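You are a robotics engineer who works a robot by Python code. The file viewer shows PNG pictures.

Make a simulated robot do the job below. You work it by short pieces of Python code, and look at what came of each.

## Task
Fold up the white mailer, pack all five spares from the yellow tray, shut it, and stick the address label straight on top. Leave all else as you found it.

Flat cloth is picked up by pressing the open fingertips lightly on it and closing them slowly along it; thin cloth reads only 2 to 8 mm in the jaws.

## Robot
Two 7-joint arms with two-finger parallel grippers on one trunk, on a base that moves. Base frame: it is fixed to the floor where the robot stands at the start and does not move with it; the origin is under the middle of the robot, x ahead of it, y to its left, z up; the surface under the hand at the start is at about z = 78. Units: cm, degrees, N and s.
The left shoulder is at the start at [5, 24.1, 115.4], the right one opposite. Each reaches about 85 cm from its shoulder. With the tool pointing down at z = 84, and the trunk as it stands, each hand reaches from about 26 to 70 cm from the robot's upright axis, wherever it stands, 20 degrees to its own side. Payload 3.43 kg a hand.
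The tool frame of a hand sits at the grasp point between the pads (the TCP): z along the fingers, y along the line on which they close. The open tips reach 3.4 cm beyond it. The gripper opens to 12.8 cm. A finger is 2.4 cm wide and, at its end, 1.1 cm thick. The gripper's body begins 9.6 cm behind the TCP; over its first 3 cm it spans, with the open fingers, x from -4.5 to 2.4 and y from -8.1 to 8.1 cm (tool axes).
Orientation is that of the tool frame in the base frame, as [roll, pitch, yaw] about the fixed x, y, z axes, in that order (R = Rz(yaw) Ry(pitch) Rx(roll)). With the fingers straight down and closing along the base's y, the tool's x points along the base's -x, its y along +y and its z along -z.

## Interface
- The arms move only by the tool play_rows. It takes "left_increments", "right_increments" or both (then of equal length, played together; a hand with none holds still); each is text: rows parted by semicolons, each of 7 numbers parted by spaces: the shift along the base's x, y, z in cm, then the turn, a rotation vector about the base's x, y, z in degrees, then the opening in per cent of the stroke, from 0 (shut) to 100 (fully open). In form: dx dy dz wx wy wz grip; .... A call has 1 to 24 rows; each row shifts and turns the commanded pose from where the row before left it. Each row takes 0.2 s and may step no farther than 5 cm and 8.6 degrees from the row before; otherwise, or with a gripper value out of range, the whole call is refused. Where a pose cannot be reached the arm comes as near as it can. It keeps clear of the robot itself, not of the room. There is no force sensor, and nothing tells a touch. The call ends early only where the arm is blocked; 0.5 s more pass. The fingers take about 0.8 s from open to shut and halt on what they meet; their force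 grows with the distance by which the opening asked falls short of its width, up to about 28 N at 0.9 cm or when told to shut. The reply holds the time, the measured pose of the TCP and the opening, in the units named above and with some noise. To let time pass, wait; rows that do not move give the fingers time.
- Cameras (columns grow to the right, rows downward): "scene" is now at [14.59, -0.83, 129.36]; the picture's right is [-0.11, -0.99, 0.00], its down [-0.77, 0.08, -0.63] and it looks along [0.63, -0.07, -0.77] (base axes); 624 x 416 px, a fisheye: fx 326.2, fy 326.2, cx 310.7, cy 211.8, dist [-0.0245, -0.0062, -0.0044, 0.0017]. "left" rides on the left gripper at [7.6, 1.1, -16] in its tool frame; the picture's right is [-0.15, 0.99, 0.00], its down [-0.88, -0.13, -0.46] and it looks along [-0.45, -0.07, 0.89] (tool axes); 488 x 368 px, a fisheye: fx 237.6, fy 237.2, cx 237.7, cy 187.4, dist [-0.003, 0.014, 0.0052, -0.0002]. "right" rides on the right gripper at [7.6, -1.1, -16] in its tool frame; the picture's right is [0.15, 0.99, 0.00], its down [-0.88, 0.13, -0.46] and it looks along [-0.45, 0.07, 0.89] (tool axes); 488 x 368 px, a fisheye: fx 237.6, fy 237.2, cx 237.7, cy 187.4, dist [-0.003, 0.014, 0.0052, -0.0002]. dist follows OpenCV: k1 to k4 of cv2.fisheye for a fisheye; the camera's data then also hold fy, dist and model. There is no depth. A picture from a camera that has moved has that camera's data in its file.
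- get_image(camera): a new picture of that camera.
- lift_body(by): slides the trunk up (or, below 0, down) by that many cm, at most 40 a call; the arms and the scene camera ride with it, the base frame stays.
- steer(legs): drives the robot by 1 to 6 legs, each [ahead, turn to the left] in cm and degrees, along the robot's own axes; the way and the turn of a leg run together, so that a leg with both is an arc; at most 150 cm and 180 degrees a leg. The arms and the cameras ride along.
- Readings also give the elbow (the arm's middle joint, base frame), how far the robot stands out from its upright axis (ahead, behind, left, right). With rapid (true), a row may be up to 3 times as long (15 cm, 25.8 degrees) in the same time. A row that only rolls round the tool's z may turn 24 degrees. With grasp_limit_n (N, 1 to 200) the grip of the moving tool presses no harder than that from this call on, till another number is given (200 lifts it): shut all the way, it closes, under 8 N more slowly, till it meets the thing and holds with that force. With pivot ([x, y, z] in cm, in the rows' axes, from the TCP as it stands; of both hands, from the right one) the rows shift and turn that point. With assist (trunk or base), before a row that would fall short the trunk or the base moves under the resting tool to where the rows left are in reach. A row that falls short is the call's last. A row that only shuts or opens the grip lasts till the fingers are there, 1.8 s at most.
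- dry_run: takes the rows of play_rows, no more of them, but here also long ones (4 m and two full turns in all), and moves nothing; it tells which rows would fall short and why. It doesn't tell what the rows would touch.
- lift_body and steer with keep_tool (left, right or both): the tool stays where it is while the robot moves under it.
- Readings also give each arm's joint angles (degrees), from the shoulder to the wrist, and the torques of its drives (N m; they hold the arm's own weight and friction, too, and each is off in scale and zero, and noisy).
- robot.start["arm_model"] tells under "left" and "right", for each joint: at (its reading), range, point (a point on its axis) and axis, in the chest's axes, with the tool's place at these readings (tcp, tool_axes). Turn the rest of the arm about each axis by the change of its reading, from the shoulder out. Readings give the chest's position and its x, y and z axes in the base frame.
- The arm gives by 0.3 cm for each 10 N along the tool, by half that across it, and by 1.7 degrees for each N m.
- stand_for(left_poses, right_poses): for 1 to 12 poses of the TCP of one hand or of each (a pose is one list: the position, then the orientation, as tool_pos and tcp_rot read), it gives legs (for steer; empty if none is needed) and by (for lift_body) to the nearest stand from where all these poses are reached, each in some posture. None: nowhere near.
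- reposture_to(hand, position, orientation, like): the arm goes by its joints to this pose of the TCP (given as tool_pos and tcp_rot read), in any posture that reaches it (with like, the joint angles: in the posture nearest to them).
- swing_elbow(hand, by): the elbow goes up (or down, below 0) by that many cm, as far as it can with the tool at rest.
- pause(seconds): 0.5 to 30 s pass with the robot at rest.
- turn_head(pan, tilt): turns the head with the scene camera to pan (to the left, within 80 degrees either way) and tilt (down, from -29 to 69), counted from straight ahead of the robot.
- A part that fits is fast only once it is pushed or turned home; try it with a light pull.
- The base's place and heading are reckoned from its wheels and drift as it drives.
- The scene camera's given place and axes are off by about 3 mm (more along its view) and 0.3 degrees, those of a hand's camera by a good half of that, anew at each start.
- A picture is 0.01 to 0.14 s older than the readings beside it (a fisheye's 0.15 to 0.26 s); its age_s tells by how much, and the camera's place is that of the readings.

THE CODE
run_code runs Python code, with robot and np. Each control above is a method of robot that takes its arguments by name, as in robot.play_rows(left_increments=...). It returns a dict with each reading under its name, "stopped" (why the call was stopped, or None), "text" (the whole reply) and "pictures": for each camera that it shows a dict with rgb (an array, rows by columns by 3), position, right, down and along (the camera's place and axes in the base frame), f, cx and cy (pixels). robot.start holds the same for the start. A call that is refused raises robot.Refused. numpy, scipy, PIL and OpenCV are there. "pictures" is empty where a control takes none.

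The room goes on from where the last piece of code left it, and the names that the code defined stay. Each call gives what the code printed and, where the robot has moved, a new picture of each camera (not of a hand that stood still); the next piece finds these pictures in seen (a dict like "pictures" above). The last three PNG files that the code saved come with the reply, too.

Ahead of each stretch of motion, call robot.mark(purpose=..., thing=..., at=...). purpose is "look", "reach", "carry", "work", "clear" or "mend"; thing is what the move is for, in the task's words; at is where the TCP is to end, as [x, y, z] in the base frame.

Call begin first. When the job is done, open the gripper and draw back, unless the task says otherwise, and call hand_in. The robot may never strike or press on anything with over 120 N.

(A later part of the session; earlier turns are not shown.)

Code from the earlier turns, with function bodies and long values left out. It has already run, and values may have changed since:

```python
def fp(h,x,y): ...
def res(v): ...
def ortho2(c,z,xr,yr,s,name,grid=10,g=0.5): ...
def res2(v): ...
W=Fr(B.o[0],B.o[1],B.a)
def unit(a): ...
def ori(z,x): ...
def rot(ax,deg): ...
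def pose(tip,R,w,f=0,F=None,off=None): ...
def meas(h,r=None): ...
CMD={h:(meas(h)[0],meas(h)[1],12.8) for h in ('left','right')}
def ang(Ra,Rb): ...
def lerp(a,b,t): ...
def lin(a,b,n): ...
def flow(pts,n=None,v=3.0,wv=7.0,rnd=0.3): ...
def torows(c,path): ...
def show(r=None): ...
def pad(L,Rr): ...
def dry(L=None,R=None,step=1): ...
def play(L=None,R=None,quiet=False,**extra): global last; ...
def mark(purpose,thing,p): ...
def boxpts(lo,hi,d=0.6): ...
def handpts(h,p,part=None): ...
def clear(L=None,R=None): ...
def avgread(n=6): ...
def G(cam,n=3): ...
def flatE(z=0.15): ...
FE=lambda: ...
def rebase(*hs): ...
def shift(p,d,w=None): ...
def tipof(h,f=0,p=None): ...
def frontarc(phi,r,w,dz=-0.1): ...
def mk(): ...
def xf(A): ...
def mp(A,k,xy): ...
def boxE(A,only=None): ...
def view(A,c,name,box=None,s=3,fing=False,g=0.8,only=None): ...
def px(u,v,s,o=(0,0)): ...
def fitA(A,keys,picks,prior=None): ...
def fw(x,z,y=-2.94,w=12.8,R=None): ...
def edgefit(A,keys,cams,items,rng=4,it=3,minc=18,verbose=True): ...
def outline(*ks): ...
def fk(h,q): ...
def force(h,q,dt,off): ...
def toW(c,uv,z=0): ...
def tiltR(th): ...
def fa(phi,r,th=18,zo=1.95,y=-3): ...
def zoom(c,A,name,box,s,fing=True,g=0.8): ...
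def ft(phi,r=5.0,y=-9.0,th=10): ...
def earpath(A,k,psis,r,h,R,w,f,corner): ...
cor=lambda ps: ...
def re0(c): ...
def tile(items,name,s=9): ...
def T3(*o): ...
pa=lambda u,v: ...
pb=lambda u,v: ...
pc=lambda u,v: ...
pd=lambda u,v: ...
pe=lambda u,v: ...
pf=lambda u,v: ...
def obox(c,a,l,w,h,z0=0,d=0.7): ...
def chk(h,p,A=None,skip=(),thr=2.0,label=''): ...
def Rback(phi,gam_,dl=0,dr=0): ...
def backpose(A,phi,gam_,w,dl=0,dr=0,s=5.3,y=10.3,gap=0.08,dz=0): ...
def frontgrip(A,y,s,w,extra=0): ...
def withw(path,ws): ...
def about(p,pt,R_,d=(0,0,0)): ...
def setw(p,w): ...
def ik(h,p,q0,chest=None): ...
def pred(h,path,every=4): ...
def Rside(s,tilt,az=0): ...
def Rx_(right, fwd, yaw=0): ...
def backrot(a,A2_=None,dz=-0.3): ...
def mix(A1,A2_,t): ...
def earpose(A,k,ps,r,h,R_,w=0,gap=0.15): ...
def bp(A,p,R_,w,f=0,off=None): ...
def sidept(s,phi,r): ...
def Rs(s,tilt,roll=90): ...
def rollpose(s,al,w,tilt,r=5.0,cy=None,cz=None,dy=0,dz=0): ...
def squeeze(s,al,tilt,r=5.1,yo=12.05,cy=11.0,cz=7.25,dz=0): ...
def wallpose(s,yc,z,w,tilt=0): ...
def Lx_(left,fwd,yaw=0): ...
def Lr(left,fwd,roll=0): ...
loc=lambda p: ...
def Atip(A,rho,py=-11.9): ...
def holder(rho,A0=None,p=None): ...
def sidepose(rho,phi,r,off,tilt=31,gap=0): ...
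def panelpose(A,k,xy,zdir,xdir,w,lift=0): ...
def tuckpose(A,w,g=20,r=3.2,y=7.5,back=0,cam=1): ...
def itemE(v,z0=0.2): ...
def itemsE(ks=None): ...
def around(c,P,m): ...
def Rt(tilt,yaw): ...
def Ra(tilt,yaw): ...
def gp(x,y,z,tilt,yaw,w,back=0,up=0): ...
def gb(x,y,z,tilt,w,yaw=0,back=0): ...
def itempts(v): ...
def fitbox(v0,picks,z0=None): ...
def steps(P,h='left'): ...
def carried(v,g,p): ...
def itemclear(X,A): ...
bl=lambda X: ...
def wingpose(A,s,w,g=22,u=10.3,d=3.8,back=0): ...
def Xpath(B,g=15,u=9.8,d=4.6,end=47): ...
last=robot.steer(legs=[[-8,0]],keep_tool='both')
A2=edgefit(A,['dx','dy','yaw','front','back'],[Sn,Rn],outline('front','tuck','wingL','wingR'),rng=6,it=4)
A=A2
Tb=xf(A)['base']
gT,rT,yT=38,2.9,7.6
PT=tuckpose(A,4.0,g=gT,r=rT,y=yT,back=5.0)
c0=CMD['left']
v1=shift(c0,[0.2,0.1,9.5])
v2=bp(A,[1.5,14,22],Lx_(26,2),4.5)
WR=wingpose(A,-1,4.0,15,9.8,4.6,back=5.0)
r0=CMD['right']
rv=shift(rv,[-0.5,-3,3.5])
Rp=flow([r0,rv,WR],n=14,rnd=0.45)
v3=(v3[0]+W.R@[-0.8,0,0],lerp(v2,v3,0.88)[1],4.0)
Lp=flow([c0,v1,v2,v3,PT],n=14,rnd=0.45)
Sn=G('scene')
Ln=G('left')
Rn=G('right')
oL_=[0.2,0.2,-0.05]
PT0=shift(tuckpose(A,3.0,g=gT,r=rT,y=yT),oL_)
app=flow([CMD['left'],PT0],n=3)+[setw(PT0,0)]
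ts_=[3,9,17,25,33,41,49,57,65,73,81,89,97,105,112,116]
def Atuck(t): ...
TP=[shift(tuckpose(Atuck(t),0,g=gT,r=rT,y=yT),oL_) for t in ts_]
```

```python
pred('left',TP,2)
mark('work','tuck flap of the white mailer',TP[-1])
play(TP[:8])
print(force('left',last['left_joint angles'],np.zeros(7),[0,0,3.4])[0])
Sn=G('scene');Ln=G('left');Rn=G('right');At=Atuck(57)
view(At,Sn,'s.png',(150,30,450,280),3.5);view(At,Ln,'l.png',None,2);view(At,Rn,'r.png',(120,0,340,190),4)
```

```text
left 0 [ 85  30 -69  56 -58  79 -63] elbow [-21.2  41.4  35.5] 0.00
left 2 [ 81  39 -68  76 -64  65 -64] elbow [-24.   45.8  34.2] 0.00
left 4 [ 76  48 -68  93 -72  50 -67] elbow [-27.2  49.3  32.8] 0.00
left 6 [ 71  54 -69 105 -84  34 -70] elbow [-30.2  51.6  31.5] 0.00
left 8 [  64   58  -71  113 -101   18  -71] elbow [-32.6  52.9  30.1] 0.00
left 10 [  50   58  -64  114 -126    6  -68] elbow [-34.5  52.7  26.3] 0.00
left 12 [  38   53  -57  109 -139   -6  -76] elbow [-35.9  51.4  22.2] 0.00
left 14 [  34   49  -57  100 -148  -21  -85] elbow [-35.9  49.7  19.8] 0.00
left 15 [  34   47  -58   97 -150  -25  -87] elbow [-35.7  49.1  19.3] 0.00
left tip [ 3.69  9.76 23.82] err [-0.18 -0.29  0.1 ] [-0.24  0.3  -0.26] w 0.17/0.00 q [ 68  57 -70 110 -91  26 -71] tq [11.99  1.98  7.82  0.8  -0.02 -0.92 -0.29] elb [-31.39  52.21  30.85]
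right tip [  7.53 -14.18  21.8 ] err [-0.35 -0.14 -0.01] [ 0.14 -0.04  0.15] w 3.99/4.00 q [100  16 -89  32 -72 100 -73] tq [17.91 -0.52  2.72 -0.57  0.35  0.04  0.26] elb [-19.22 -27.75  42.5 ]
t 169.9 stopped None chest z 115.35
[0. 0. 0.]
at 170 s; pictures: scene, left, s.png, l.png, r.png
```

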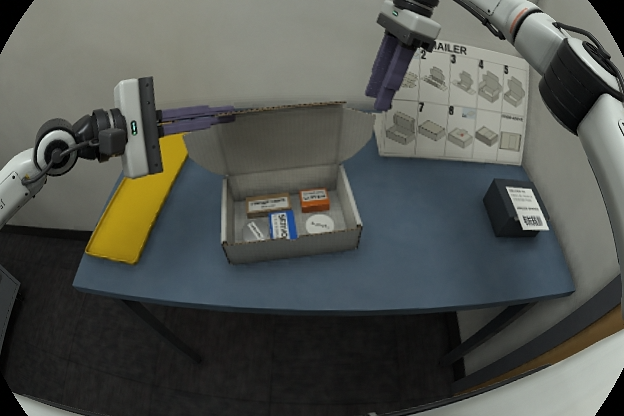

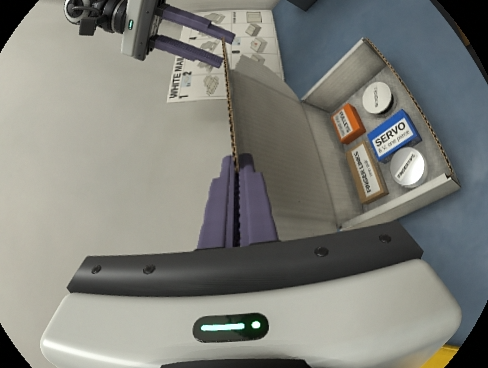

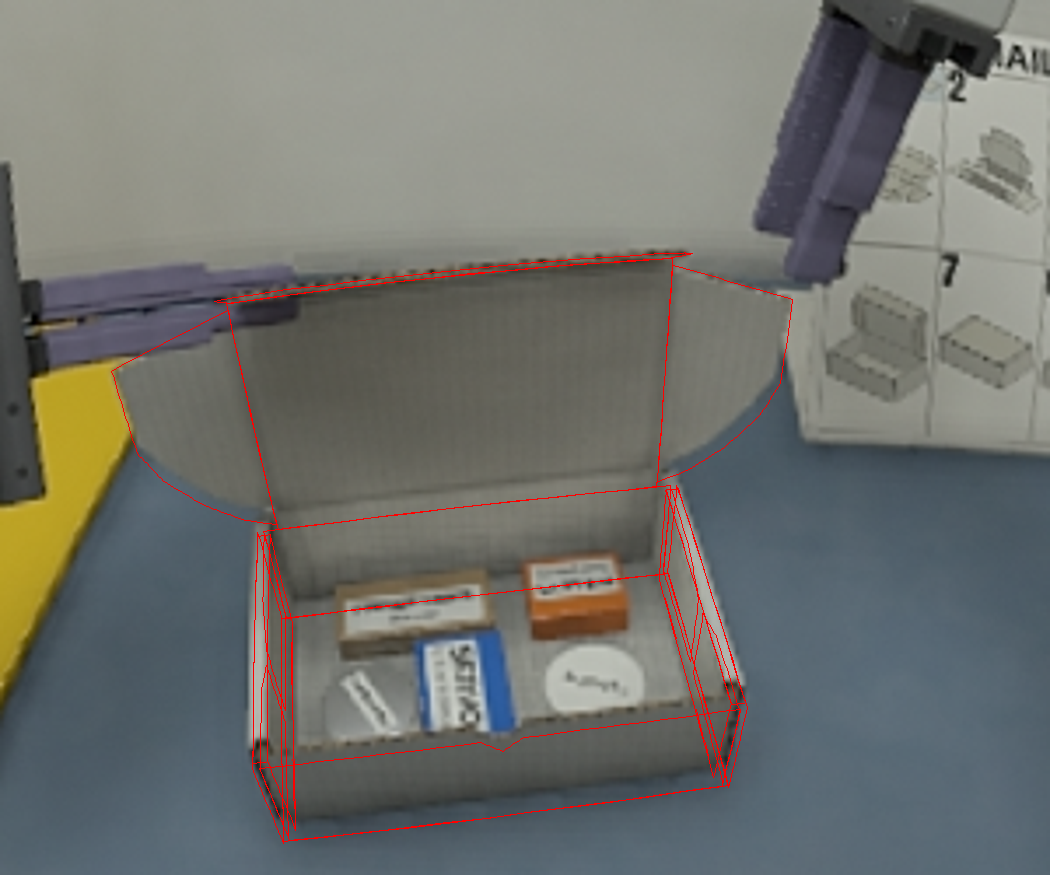

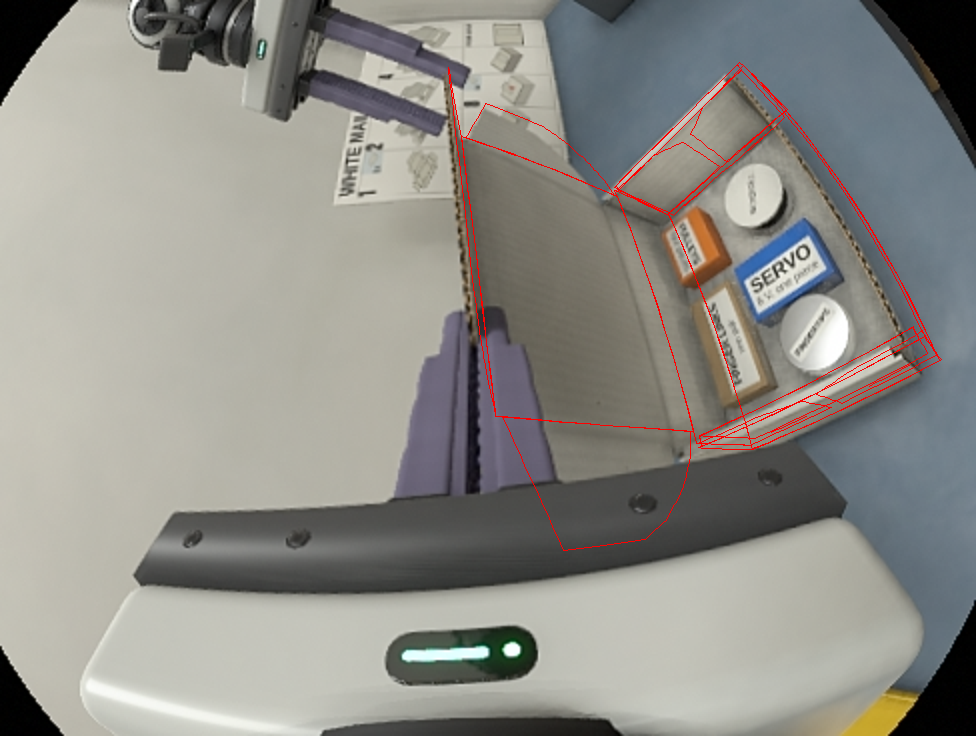

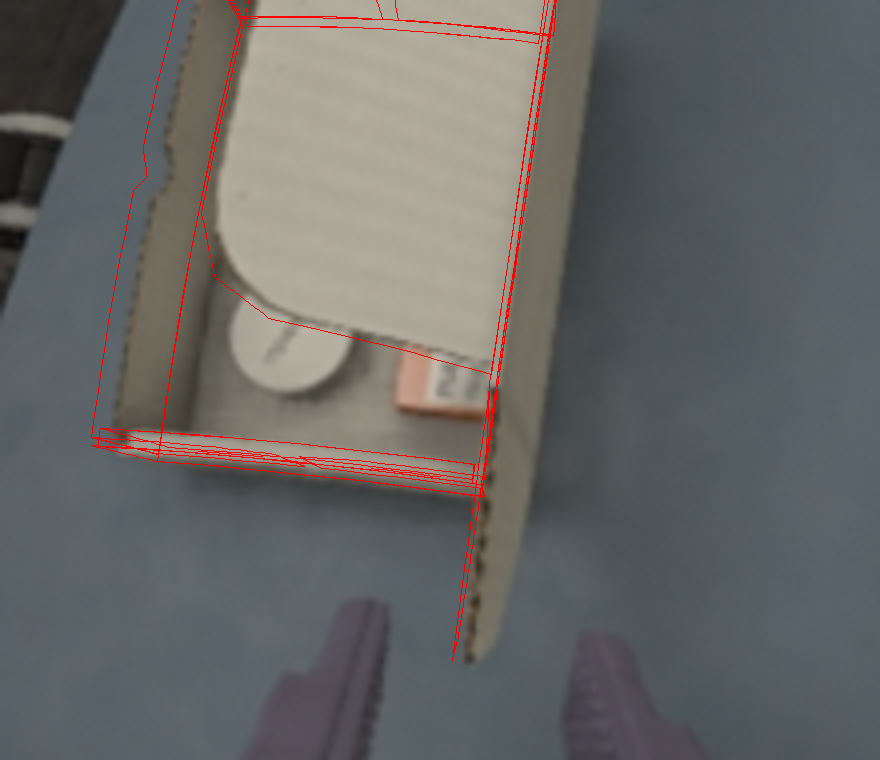

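```python
def boxedge():
    return [('front',(-7.61,-10),(-7.61,10),'e')]+outline('front')+[(k,(-7,s*19.0),(7,s*19.0),'e') for k,s in (('outL',1),('outR',-1))]
At=edgefit(dict(A,dx=-0.5,back=87,lid=5,tuck=53),['dx','dy','yaw','back','lid','tuck'],[Sn,Ln,Rn],outline('front','tuck','wingL','wingR')+[('back',(14.84,-10),(14.84,10),'l')],rng=6,it=5)
view(At,Sn,'s.png',(150,30,450,280),3.5);view(At,Ln,'l.png',(200,10,488,250),3.5);view(At,Rn,'r.png',(120,0,340,190),4)
```

```text
{'dx': -0.67, 'yaw': 2.21, 'dy': 2.3, 'dz': 0, 'front': 88.66, 'ry': 0, 'feL': 90, 'feR': 90, 'back': 83.22, 'rx': 0, 'lid': 11.39, 'beL': 90, 'beR': 90, 'outR': 90, 'spR': 90, 'inR': 90, 'outL': 90, 'spL': 90, 'inL': 90, 'tuck': 48.05} 60 med res 0.27
at 170 s; pictures: s.png, l.png, r.png
```

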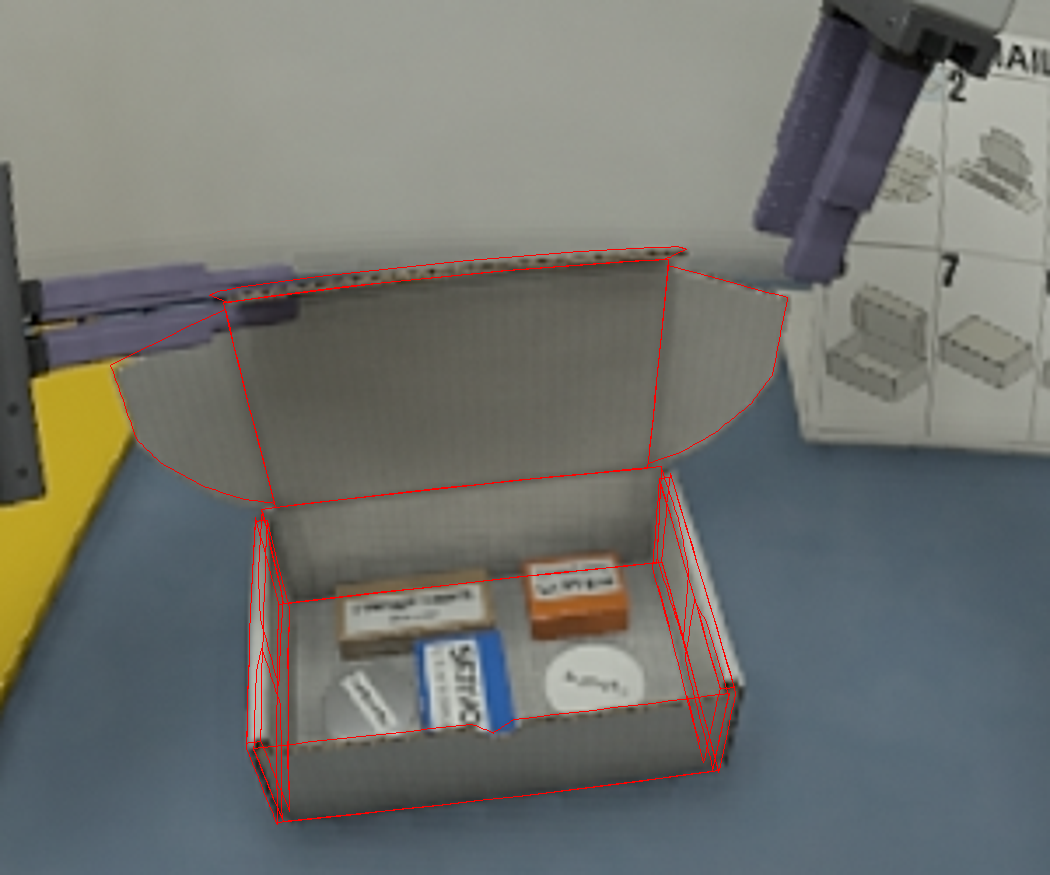

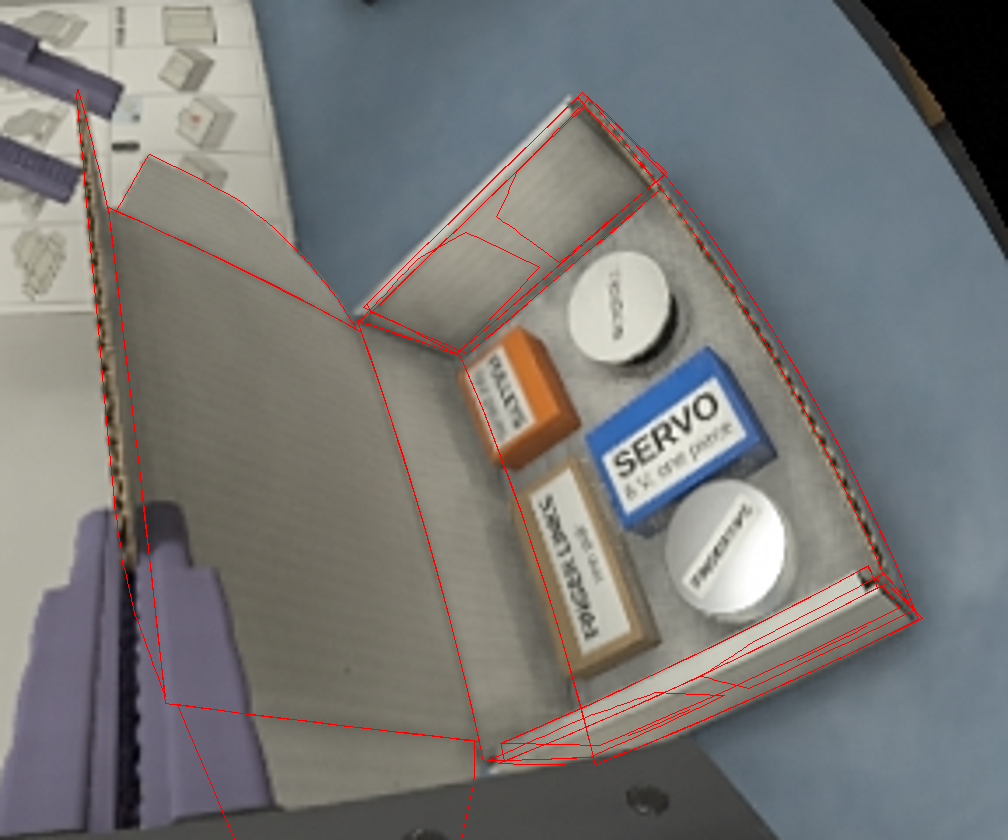

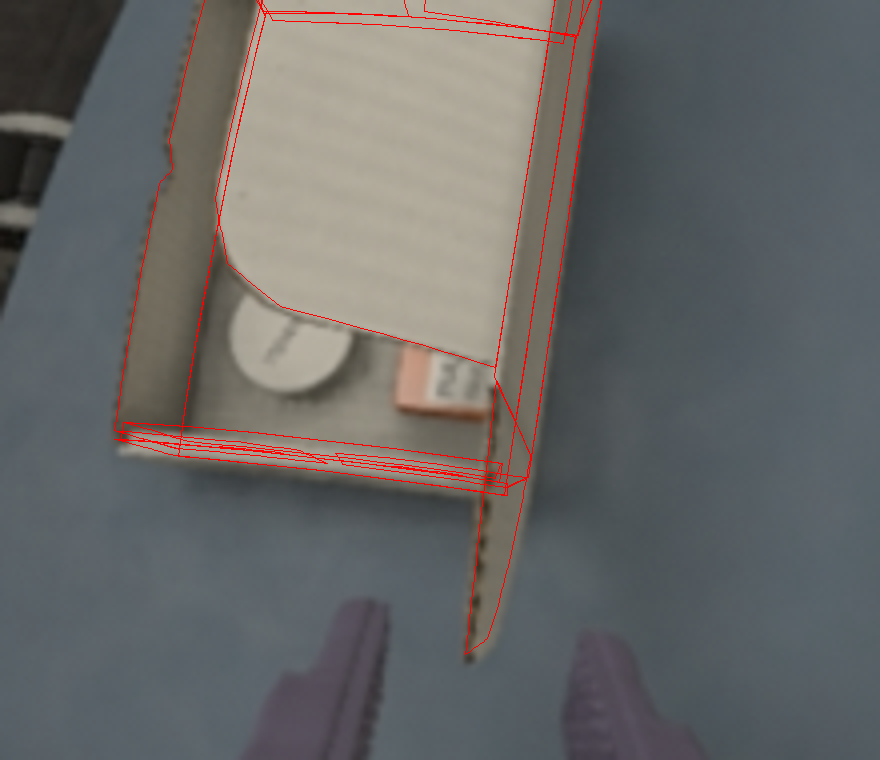

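```python
Ac=Atuck(57)
print('crease cmd',mp(Ac,'lid',(29.69,10)),mp(Ac,'lid',(29.69,-10)),'fit',mp(At,'lid',(29.69,10)),mp(At,'lid',(29.69,-10)))
A3=edgefit(At,['dx','dy','dz','ry','yaw','back','lid','tuck'],[Sn,Ln,Rn],outline('front','tuck','wingL','wingR')+[('back',(14.84,-10),(14.84,10),'l'),('front',(-7.61,-10),(-7.61,10),'e')],rng=3,it=3)
print('fit2',mp(A3,'lid',(29.69,10)),mp(A3,'lid',(29.69,-10)),mp(A3,'back',(14.84,0)))
oR_=[0.3,0.12,0.0]
WRp=shift(wingpose(At,-1,3.2,15,9.8,4.6),oR_);print(tipof('right',0,WRp),tipof('right'),ang(WRp[1],CMD['right'][1]))
T=xf(At)['wingR'];print('right tips in wing frame now',T[0].T@(tipof('right')-T[1])-[14.84,-10.61,0])
Rp=flow([CMD['right'],shift(wingpose(At,-1,3.6,15,9.8,4.6,back=3),oR_),WRp],n=4);Rp=withw(Rp,[4,4,3.2,3.2])+[setw(WRp,0)]
for p in Rp: chk('right',p,At,thr=3)
pred('right',Rp,10);r=dry(None,Rp)
```

```text
crease cmd [ 5.96 12.38 22.12] [ 6.91 -7.6  22.12] fit [ 6.21 12.57 22.03] [ 6.98 -7.41 22.03]
{'dx': -0.98, 'yaw': 2.43, 'dy': 2.25, 'dz': 0.17, 'front': 88.66, 'ry': 0.61, 'feL': 90, 'feR': 90, 'back': 81.73, 'rx': 0, 'lid': 13.31, 'beL': 90, 'beR': 90, 'outR': 90, 'spR': 90, 'inR': 90, 'outL': 90, 'spL': 90, 'inL': 90, 'tuck': 48.53} 65 med res 0.23
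fit2 [ 6.17 12.56 22.09] [ 7.02 -7.42 22.09] [7.74 2.62 7.28]
[  7.89 -12.48  17.  ] [  7.53 -14.18  21.8 ] 8.825896347267896
right tips in wing frame now [14.59 -6.18 -0.27]
 f: wingR 2.2 | b: 
 f: wingR 1.7 | b: 
 f: wingR 1.3 | b: 
 f: wingR 1.3 | b: 
 f: wingR 0.1 | b: 
right 0 [ 99  21 -89  42 -73  96 -69] elbow [-19.5 -29.8  42.1] 0.00
right 4 [ 96  27 -89  58 -76  84 -62] elbow [-20.5 -33.3  40.1] 0.00
every row is in reach
at 170 s; pictures: scene
```

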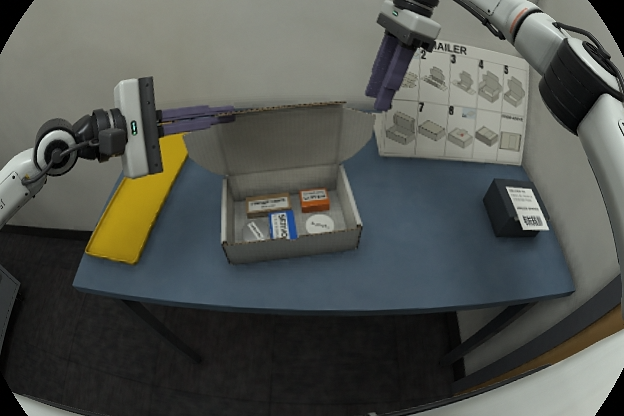

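```python
mark('reach','right wing of the white mailer lid',WRp)
play(None,Rp)
Rn=G('right');Sn=G('scene');view(At,Rn,'r.png',(120,0,360,250),3.5)
cr=mp(Ac,'lid',(29.69,0))+oL_;axy=Tb[0][:,1]
rest=[about(CMD['left'],cr,rot(-axy,a)) for a in (5,13,21,29,37,45,53,59,62)]
print(ang(rest[1][1],TP[9][1]),np.linalg.norm(rest[1][0]-TP[9][0]))
clear(rest,None);r=dry(rest)
for p,t in ((rest[-1],110),): chk('left',p,dict(At,tuck=t),skip=('tuck',),thr=3)
```

```text
left tip [ 3.82  9.94 23.92] err [-0.07 -0.13  0.2 ] [-0.23  0.17  0.09] w 0.17/0.00 q [ 68  57 -71 110 -92  26 -70] tq [11.74  2.44  6.87  1.42 -0.07 -0.71 -0.12] elb [-31.31  52.15  30.94]
right tip [  7.72 -12.54  17.02] err [-0.16 -0.07  0.02] [ 0.15 -0.02  0.13] w 0.16/0.00 q [ 95  28 -89  59 -77  84 -62] tq [16.14  0.48  4.43 -1.76 -0.06 -0.54  0.21] elb [-20.7  -33.43  40.03]
t 171.7 stopped None chest z 115.34
3.6128571428571448 0.4495131604039033
hand-hand [21.  21.2 21.5 21.5 21.4 21.2 21.1 21.1 21. ] body over table L 7.1 R 27.8
every row is in reach
 f: lid 1.4 wingL 2.5 | b:
at 172 s; pictures: scene, right, r.png
```

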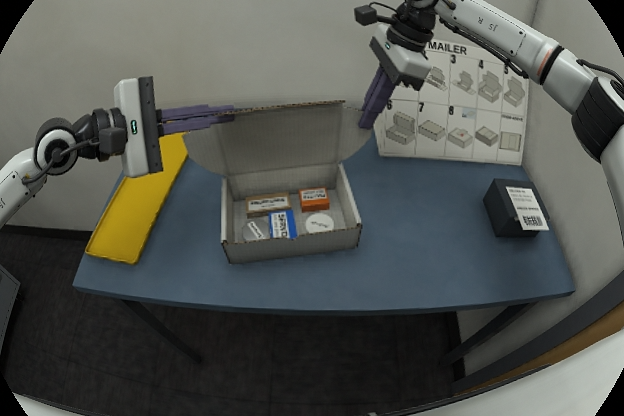

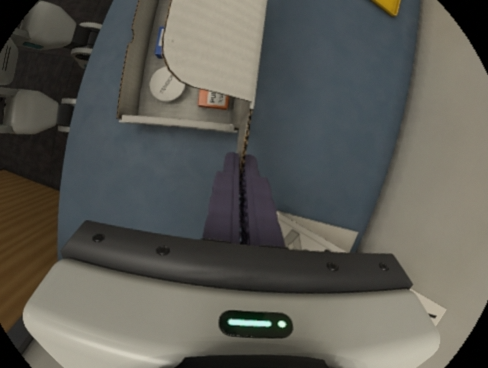

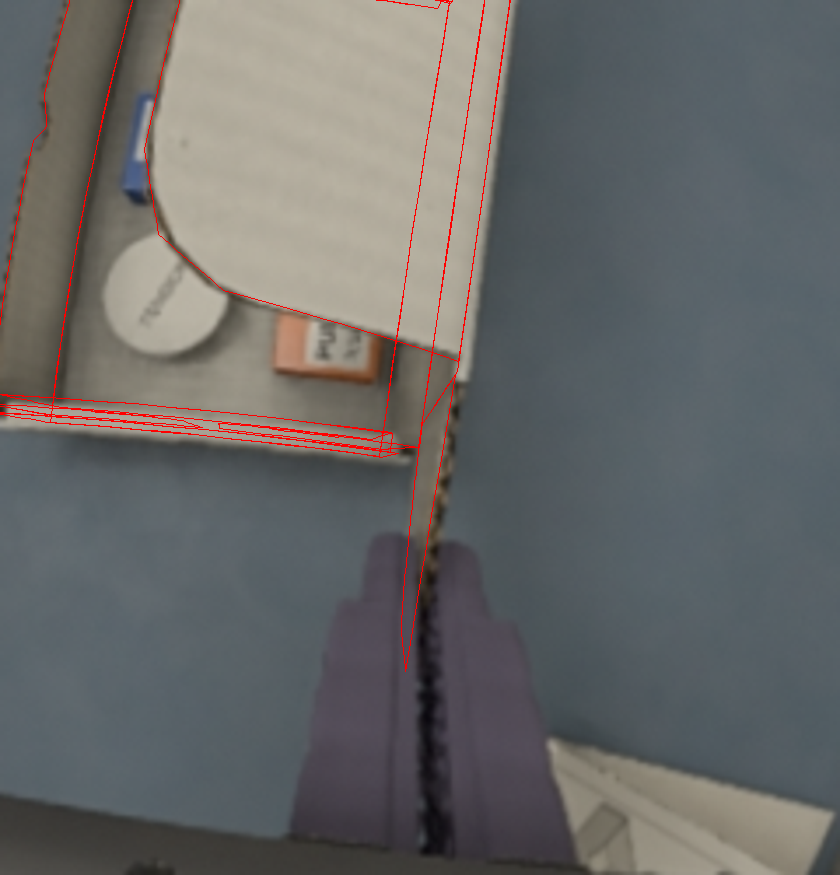

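```python
mark('work','tuck flap of the white mailer',rest[-1])
play(rest)
Sn=G('scene');Ln=G('left');Rn=G('right')
A4=edgefit(dict(At,tuck=111),['dx','dy','yaw','back','lid','tuck'],[Sn,Ln,Rn],outline('front','tuck','wingL','wingR')+[('back',(14.84,-10),(14.84,10),'l')],rng=5,it=4)
view(A4,Sn,'s.png',(100,30,450,280),3);view(A4,Ln,'l.png',None,2);view(A4,Rn,'r.png',(120,0,360,250),3)
```

```text
left tip [ 3.54  9.82 20.96] err [-0.16 -0.24  0.22] [-0.12  0.07 -0.04] w 0.17/0.00 q [  38   48  -63   96 -143  -29  -93] tq [10.22  5.22  5.56  3.58 -0.07 -1.02 -0.04] elb [-34.83  49.4   20.19]
right tip [  7.78 -12.58  17.  ] err [-0.12 -0.11 -0.  ] [ 0.27 -0.3   0.15] w 0.16/0.00 q [ 95  28 -89  59 -77  84 -62] tq [16.64  0.28  4.3  -1.67  0.04 -0.43  0.33] elb [-20.64 -33.74  39.93]
t 173.9 stopped None chest z 115.35
{'dx': -0.38, 'yaw': 3.15, 'dy': 2.21, 'dz': 0, 'front': 88.66, 'ry': 0, 'feL': 90, 'feR': 90, 'back': 83.11, 'rx': 0, 'lid': 12.0, 'beL': 90, 'beR': 90, 'outR': 90, 'spR': 90, 'inR': 90, 'outL': 90, 'spL': 90, 'inL': 90, 'tuck': 109.04} 58 med res 0.21
at 174 s; pictures: scene, left, s.png, l.png, r.png
```

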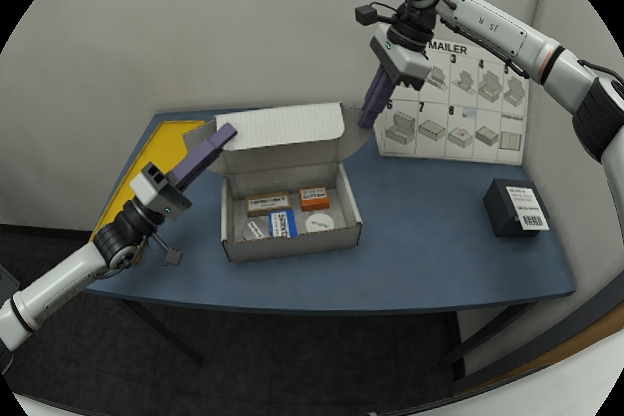

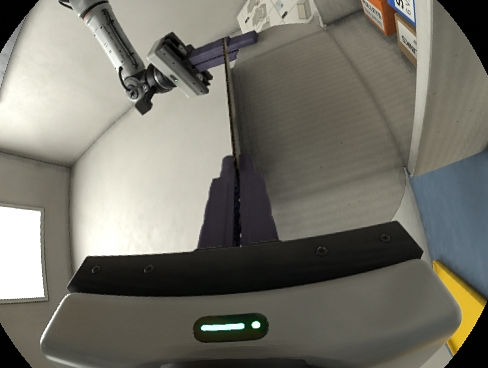

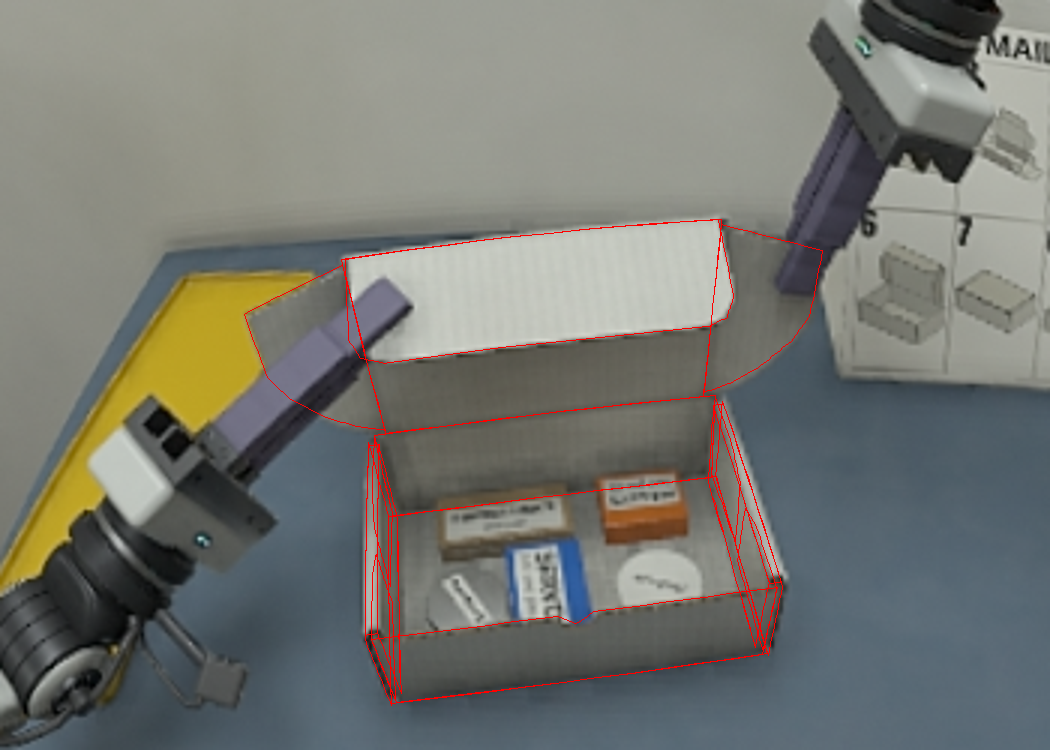

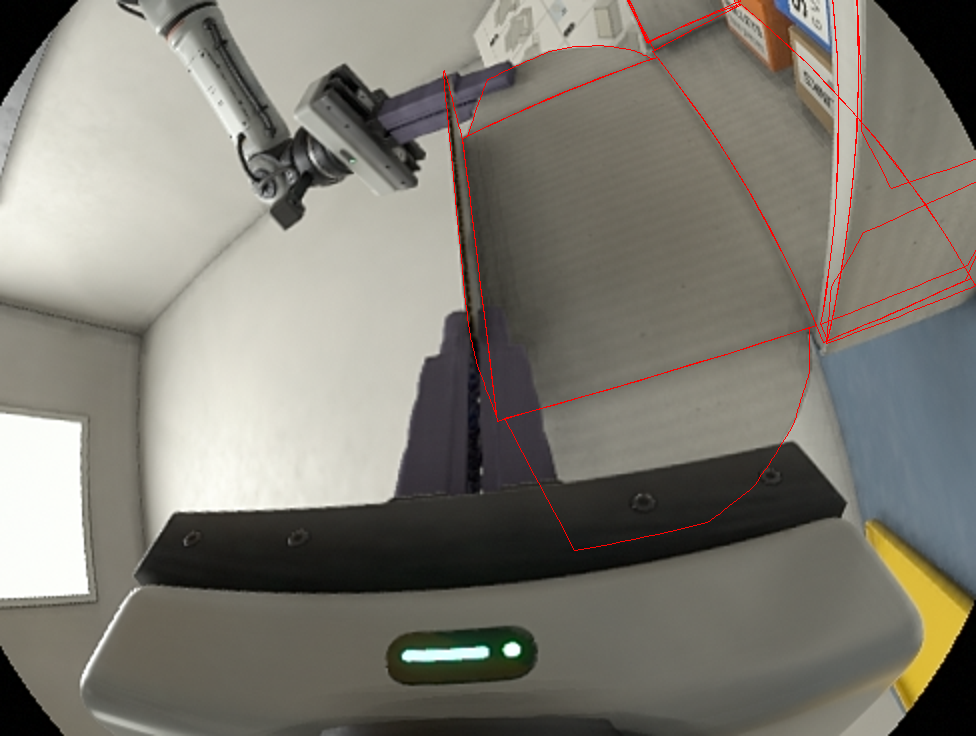

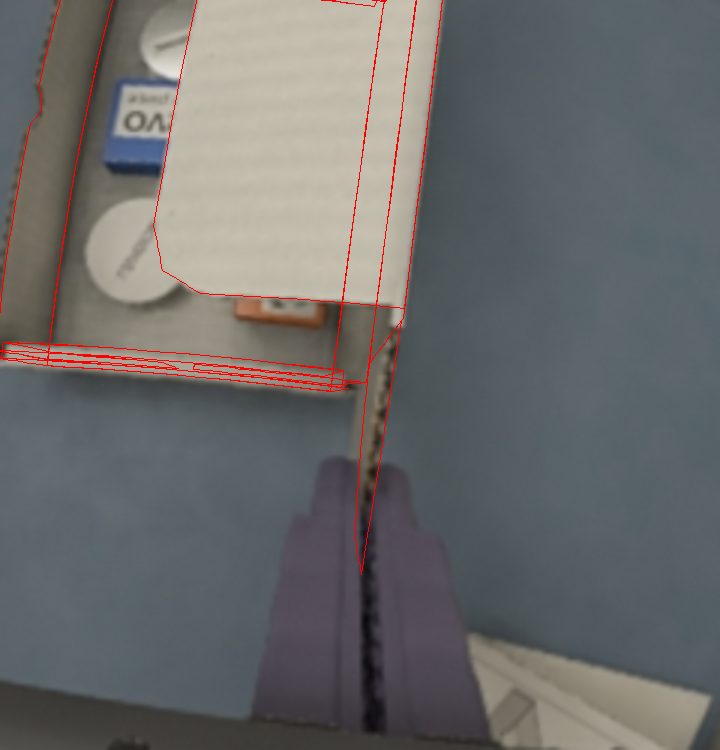

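```python
A5=edgefit(A4,['dx','dy','yaw','back','lid','tuck','front'],[Sn,Rn],outline('front','tuck','wingL','wingR')+[('back',(14.84,-10),(14.84,10),'l'),('front',(-7.61,-10),(-7.61,10),'e')],rng=3,it=3)
A=dict(A4,dx=-0.5,yaw=2.9,dy=2.15);Tb=xf(A)['base']
c0=CMD['left']
un=[setw(about(c0,cr,rot(axy,a)),w) for a,w in ((4,0.8),(12,1.8),(20,2.6),(28,3),(36,3.3),(44,3.6),(52,4))]
def backoff(p,d): return (p[0]-d*p[1][:,2],p[1],p[2])
un[-2]=backoff(un[-2],1.0);un[-1]=backoff(un[-1],2.8)
WL=shift(wingpose(A,1,4.0,15,9.8,4.6,back=5.0),[0.2,0.2,0])
via=backoff(setw(about(c0,cr,rot(axy,62)),4),6.5)
Lp=un+flow([un[-1],via,WL],n=11,rnd=0.45)
for i,p in enumerate(Lp[4:]): chk('left',p,dict(A,tuck=[62,54,46,45][min(i,3)]),thr=3,label=str(np.round(tipof('left',0,p),1)))
steps(Lp)
def Xp(B,g=15,end=50):
    l0=B['lid'];b0=B['back'];st=[dict(B,wingL=a,wingR=a,lid=l0+(end-l0)*t,back=b0+(89-b0)*min(1,t*2)) for a,t in ((0,0),(16,0),(32,0),(48,0),(64,0.02),(80,0.1),(92,0.25),(96,0.5),(96,0.75),(96,1))]
    return [wingpose(a,1,0,g,9.8,4.6) for a in st],[wingpose(a,-1,0,g,9.8,4.6) for a in st],st
XL,XR,st=Xp(dict(A,tuck=45))
r=robot.dry_run(left_increments=torows(CMD['left'],Lp[1::2]+[WL]+XL));print(r['text'][:600])
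r=robot.dry_run(right_increments=torows(CMD['right'],XR));print(r['text'][:600])
```

```text
{'dx': 0.11, 'yaw': 3.28, 'dy': 2.21, 'dz': 0, 'front': 84.92, 'ry': 0, 'feL': 90, 'feR': 90, 'back': 86.96, 'rx': 0, 'lid': 8.23, 'beL': 90, 'beR': 90, 'outR': 90, 'spR': 90, 'inR': 90, 'outL': 90, 'spL': 90, 'inL': 90, 'tuck': 109.07} 43 med res 0.10
[ 3.4 10.  22.5] f: tuck 0.2 lid 2.3 | b: 
[ 2.9 10.8 23.1] f: tuck 0.3 | b: 
[ 2.  12.2 24. ] f: tuck 0.5 | b: 
[ 1.3 13.3 24.8] f: tuck 1.1 | b: 
[ 0.6 15.  25.7] f: tuck 2.9 | b: 
[ 1.3 15.5 25.3] f: tuck 2.9 | b: 
[ 2.  16.  24.7] f: tuck 2.9 | b: 
[ 2.7 16.5 24.2] f:  | b: 
[ 3.4 17.  23.7] f:  | b: 
[ 4.  17.5 23.2] f:  | b: 
[ 4.6 18.  22.7] f:  | b: 
[ 5.2 18.5 22.3] f:  | b: 
[ 5.8 19.  22. ] f:  | b: 
[ 6.  19.2 21.8] f: wingL 2.8 | b: 
18 rows; max step 2.1 cm 8.0 deg
every row is in reach
every row is in reach
at 174 s; pictures: scene
```

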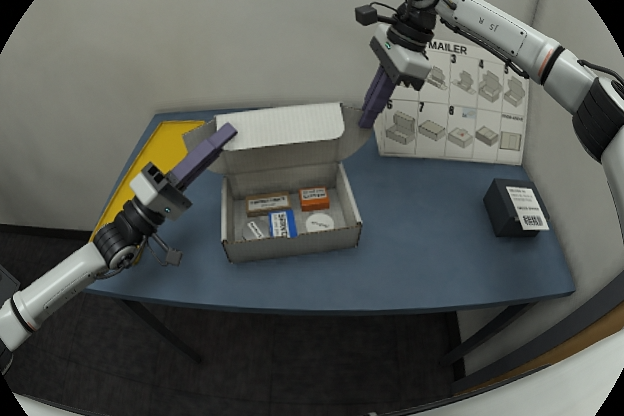

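```python
mark('reach','left wing of the white mailer lid',wingpose(A,1,0,15,9.8,4.6))
play(Lp)
Sn=G('scene');Ln=G('left');Rn=G('right')
ITM=outline('front','tuck','wingL','wingR')+[('back',(14.84,-10),(14.84,10),'l'),('front',(-7.61,-10),(-7.61,10),'e'),('lid',(29.69,-10),(29.69,10),'e')]
best=None
for t0 in (35,45,55):
    a=edgefit(dict(A5,tuck=t0),['dx','dy','yaw','back','lid','tuck','front'],[Sn,Ln,Rn],ITM,rng=6,it=4)
    if t0==45: A6=a
view(A6,Sn,'s.png',(150,30,450,280),3.5);view(A6,Ln,'l.png',(120,0,380,250),3.5);view(A6,Rn,'r.png',(120,0,360,250),3.5)
```

```text
left tip [ 5.99 19.01 21.94] err [-0.06 -0.17  0.13] [-0.35 -0.31  0.23] w 3.97/4.00 q [ 96  31 -79  67 -82  91 -50] tq [17.48 -0.44  6.16  0.76  0.08 -0.22 -0.02] elb [-21.61  41.64  40.58]
right tip [  7.75 -12.72  17.11] err [-0.12 -0.24  0.11] [ 0.13  0.27 -0.09] w 0.16/0.00 q [ 95  28 -89  58 -77  84 -62] tq [16.5  -1.32  4.48 -0.51  0.43 -0.46  0.06] elb [-20.49 -33.61  39.85]
t 178.0 stopped None chest z 115.34
{'dx': 1.74, 'yaw': 2.42, 'dy': 2.36, 'dz': 0, 'front': 72.6, 'ry': 0, 'feL': 90, 'feR': 90, 'back': 96.78, 'rx': 0, 'lid': -0.96, 'beL': 90, 'beR': 90, 'outR': 90, 'spR': 90, 'inR': 90, 'outL': 90, 'spL': 90, 'inL': 90, 'tuck': 54.04} 99 med res 0.34
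{'dx': 1.75, 'yaw': 2.43, 'dy': 2.36, 'dz': 0, 'front': 72.54, 'ry': 0, 'feL': 90, 'feR': 90, 'back': 96.92, 'rx': 0, 'lid': -1.16, 'beL': 90, 'beR': 90, 'outR': 90, 'spR': 90, 'inR': 90, 'outL': 90, 'spL': 90, 'inL': 90, 'tuck': 54.12} 99 med res 0.35
{'dx': -0.27, 'yaw': 2.42, 'dy': 2.28, 'dz': 0, 'front': 86.92, 'ry': 0, 'feL': 90, 'feR': 90, 'back': 80.62, 'rx': 0, 'lid': 15.27, 'beL': 90, 'beR': 90, 'outR': 90, 'spR': 90, 'inR': 90, 'outL': 90, 'spL': 90, 'inL': 90, 'tuck': 53.67} 88 med res 0.43
at 178 s; pictures: scene, left, s.png, l.png, r.png
```

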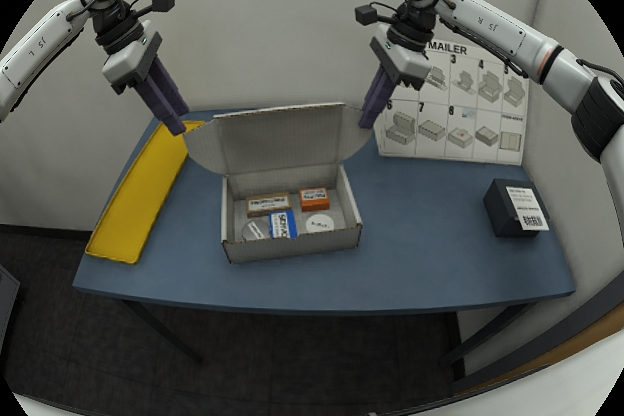

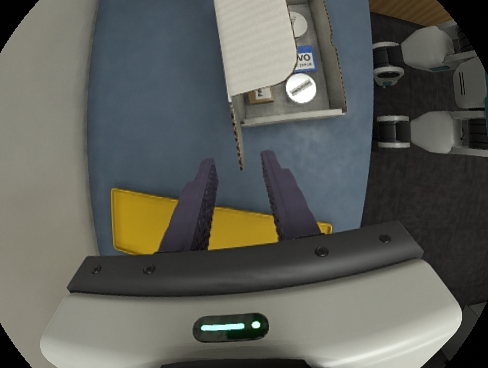

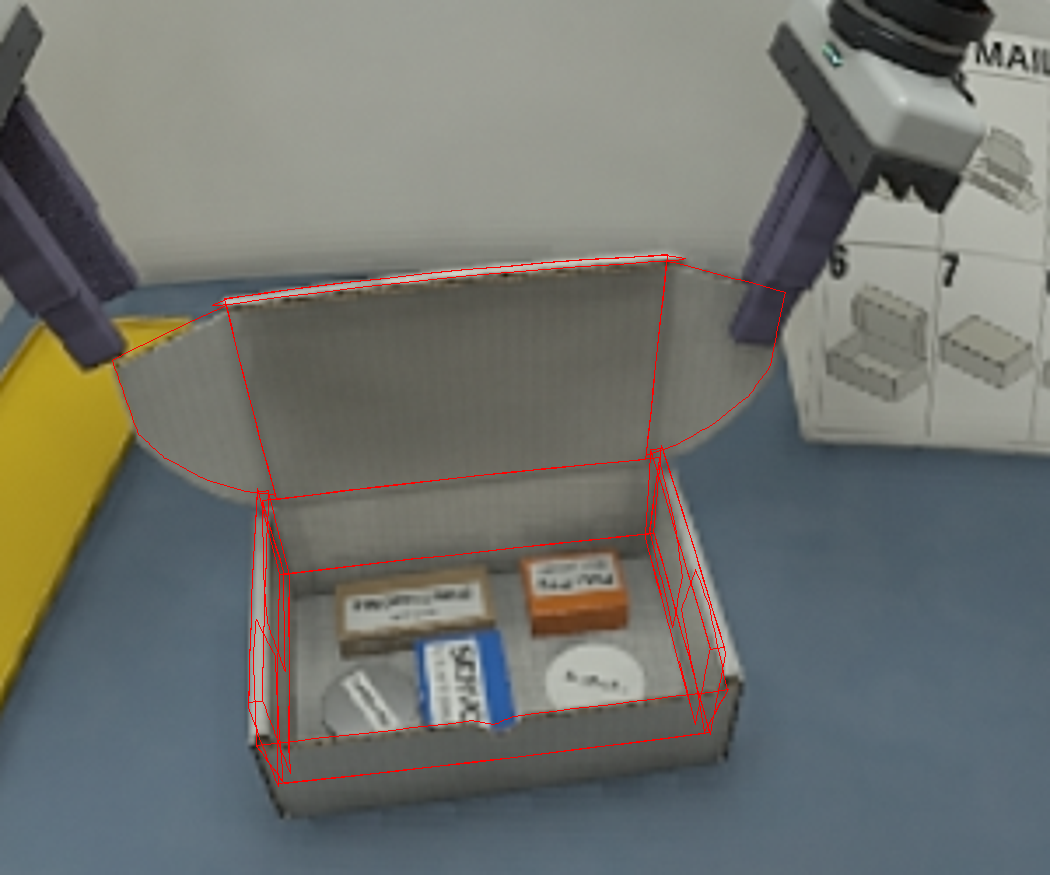

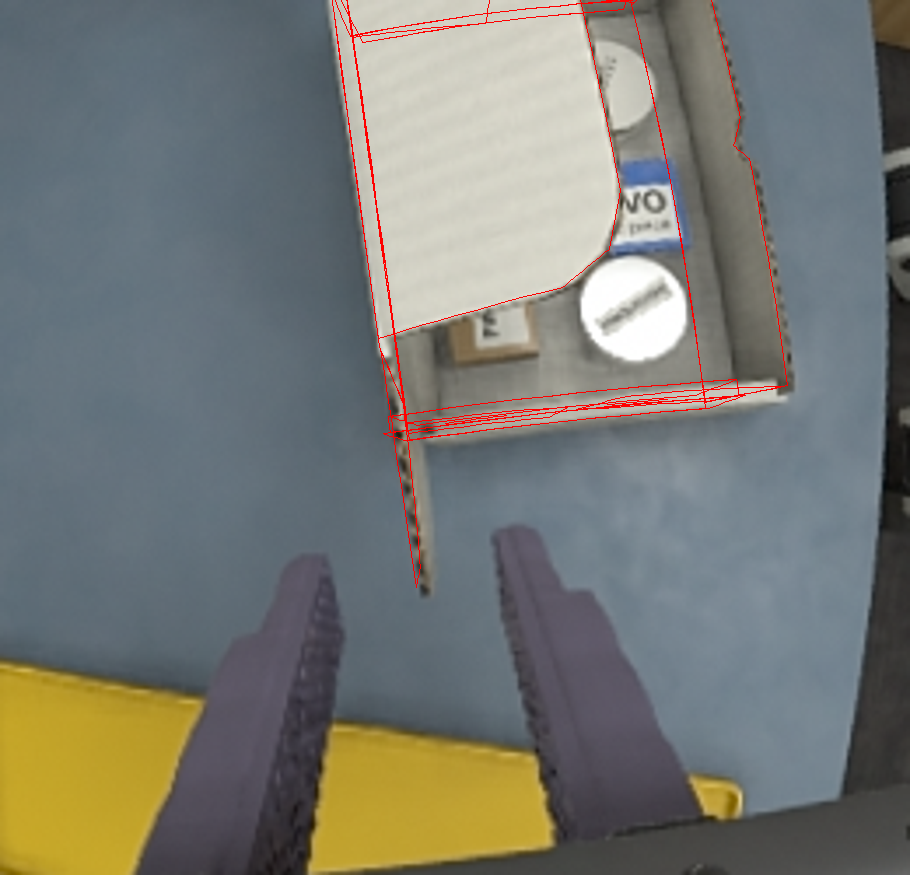

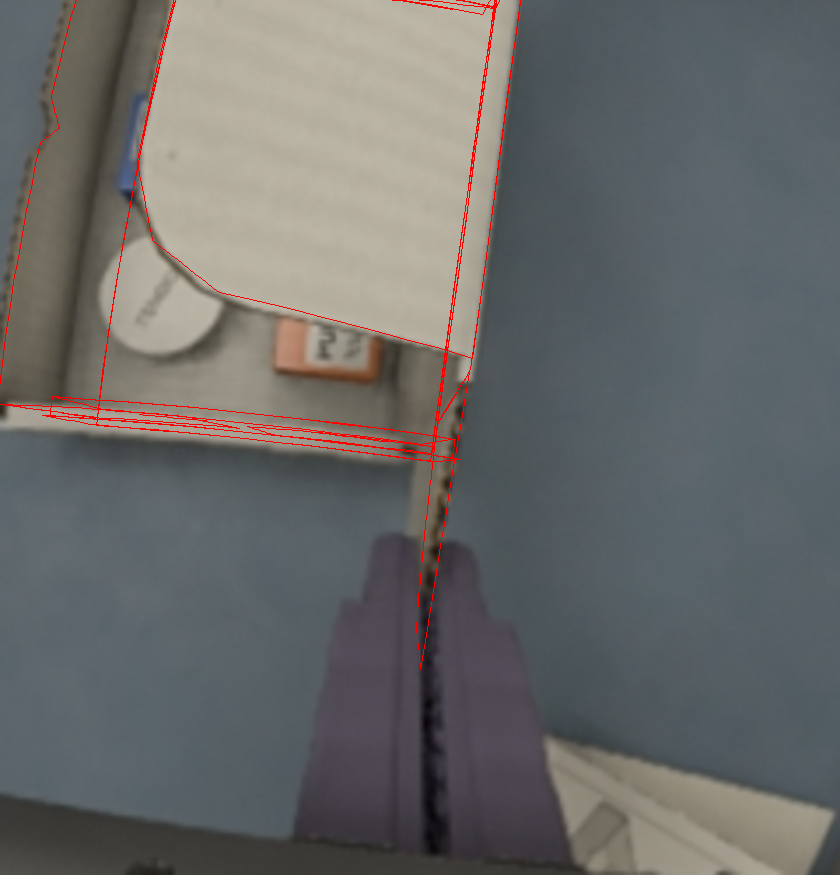

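```python
oS_=(150,30)
Ab=fitA(dict(A5,tuck=54),['dx','dy','yaw','front'],[(Sn,'base',(-7.78,11.9),px(283,817,3.5,oS_)),(Sn,'base',(-7.78,-11.9),px(727,759,3.5,oS_)),(Sn,'front',(-14.87,11.42),px(259,746,3.5,oS_)),(Sn,'front',(-14.87,-11.42),px(735,690,3.5,oS_)),(Ln,'front',(-14.87,11.42),px(790,385,3.5,(120,0)))])
A=edgefit(dict(Ab,back=85,lid=10.5,tuck=54),['back','lid','tuck'],[Sn,Ln,Rn],outline('tuck','wingL','wingR')+[('back',(14.84,-10),(14.84,10),'l')],rng=4,it=4)
Tb=xf(A)['base']
view(A,Sn,'s.png',(150,30,450,280),3.5);view(A,Ln,'l.png',(120,0,380,250),3.5);view(A,Rn,'r.png',(120,0,360,250),3.5)
T=xf(A)['wingR'];print('right tips in wing frame',T[0].T@(tipof('right')-T[1])-[14.84,-10.61,0]);print(np.round(T[0].T@W.R.T@meas('right')[1],3))
T=xf(A)['wingL'];print('left tips in wing frame',T[0].T@(tipof('left')-T[1])-[14.84,10.61,0])
```

```text
{'dx': -0.03, 'yaw': 2.43, 'dy': 2.04, 'dz': 0, 'front': 85.38, 'ry': 0, 'feL': 90, 'feR': 90, 'back': 86.96, 'rx': 0, 'lid': 8.23, 'beL': 90, 'beR': 90, 'outR': 90, 'spR': 90, 'inR': 90, 'outL': 90, 'spL': 90, 'inL': 90, 'tuck': 54} res [1.  1.  0.5 0.4 1.8]
{'dx': -0.03, 'yaw': 2.43, 'dy': 2.04, 'dz': 0, 'front': 85.38, 'ry': 0, 'feL': 90, 'feR': 90, 'back': 81.39, 'rx': 0, 'lid': 15.13, 'beL': 90, 'beR': 90, 'outR': 90, 'spR': 90, 'inR': 90, 'outL': 90, 'spL': 90, 'inL': 90, 'tuck': 52.3} 44 med res 0.75
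right tips in wing frame [10.02 -4.47  0.41]
[[ 0.26 -0.04 -0.96]
 [ 0.96 -0.01  0.26]
 [-0.01 -1.    0.04]]
left tips in wing frame [14.86  6.09  0.27]
at 178 s; pictures: s.png, l.png, r.png
```

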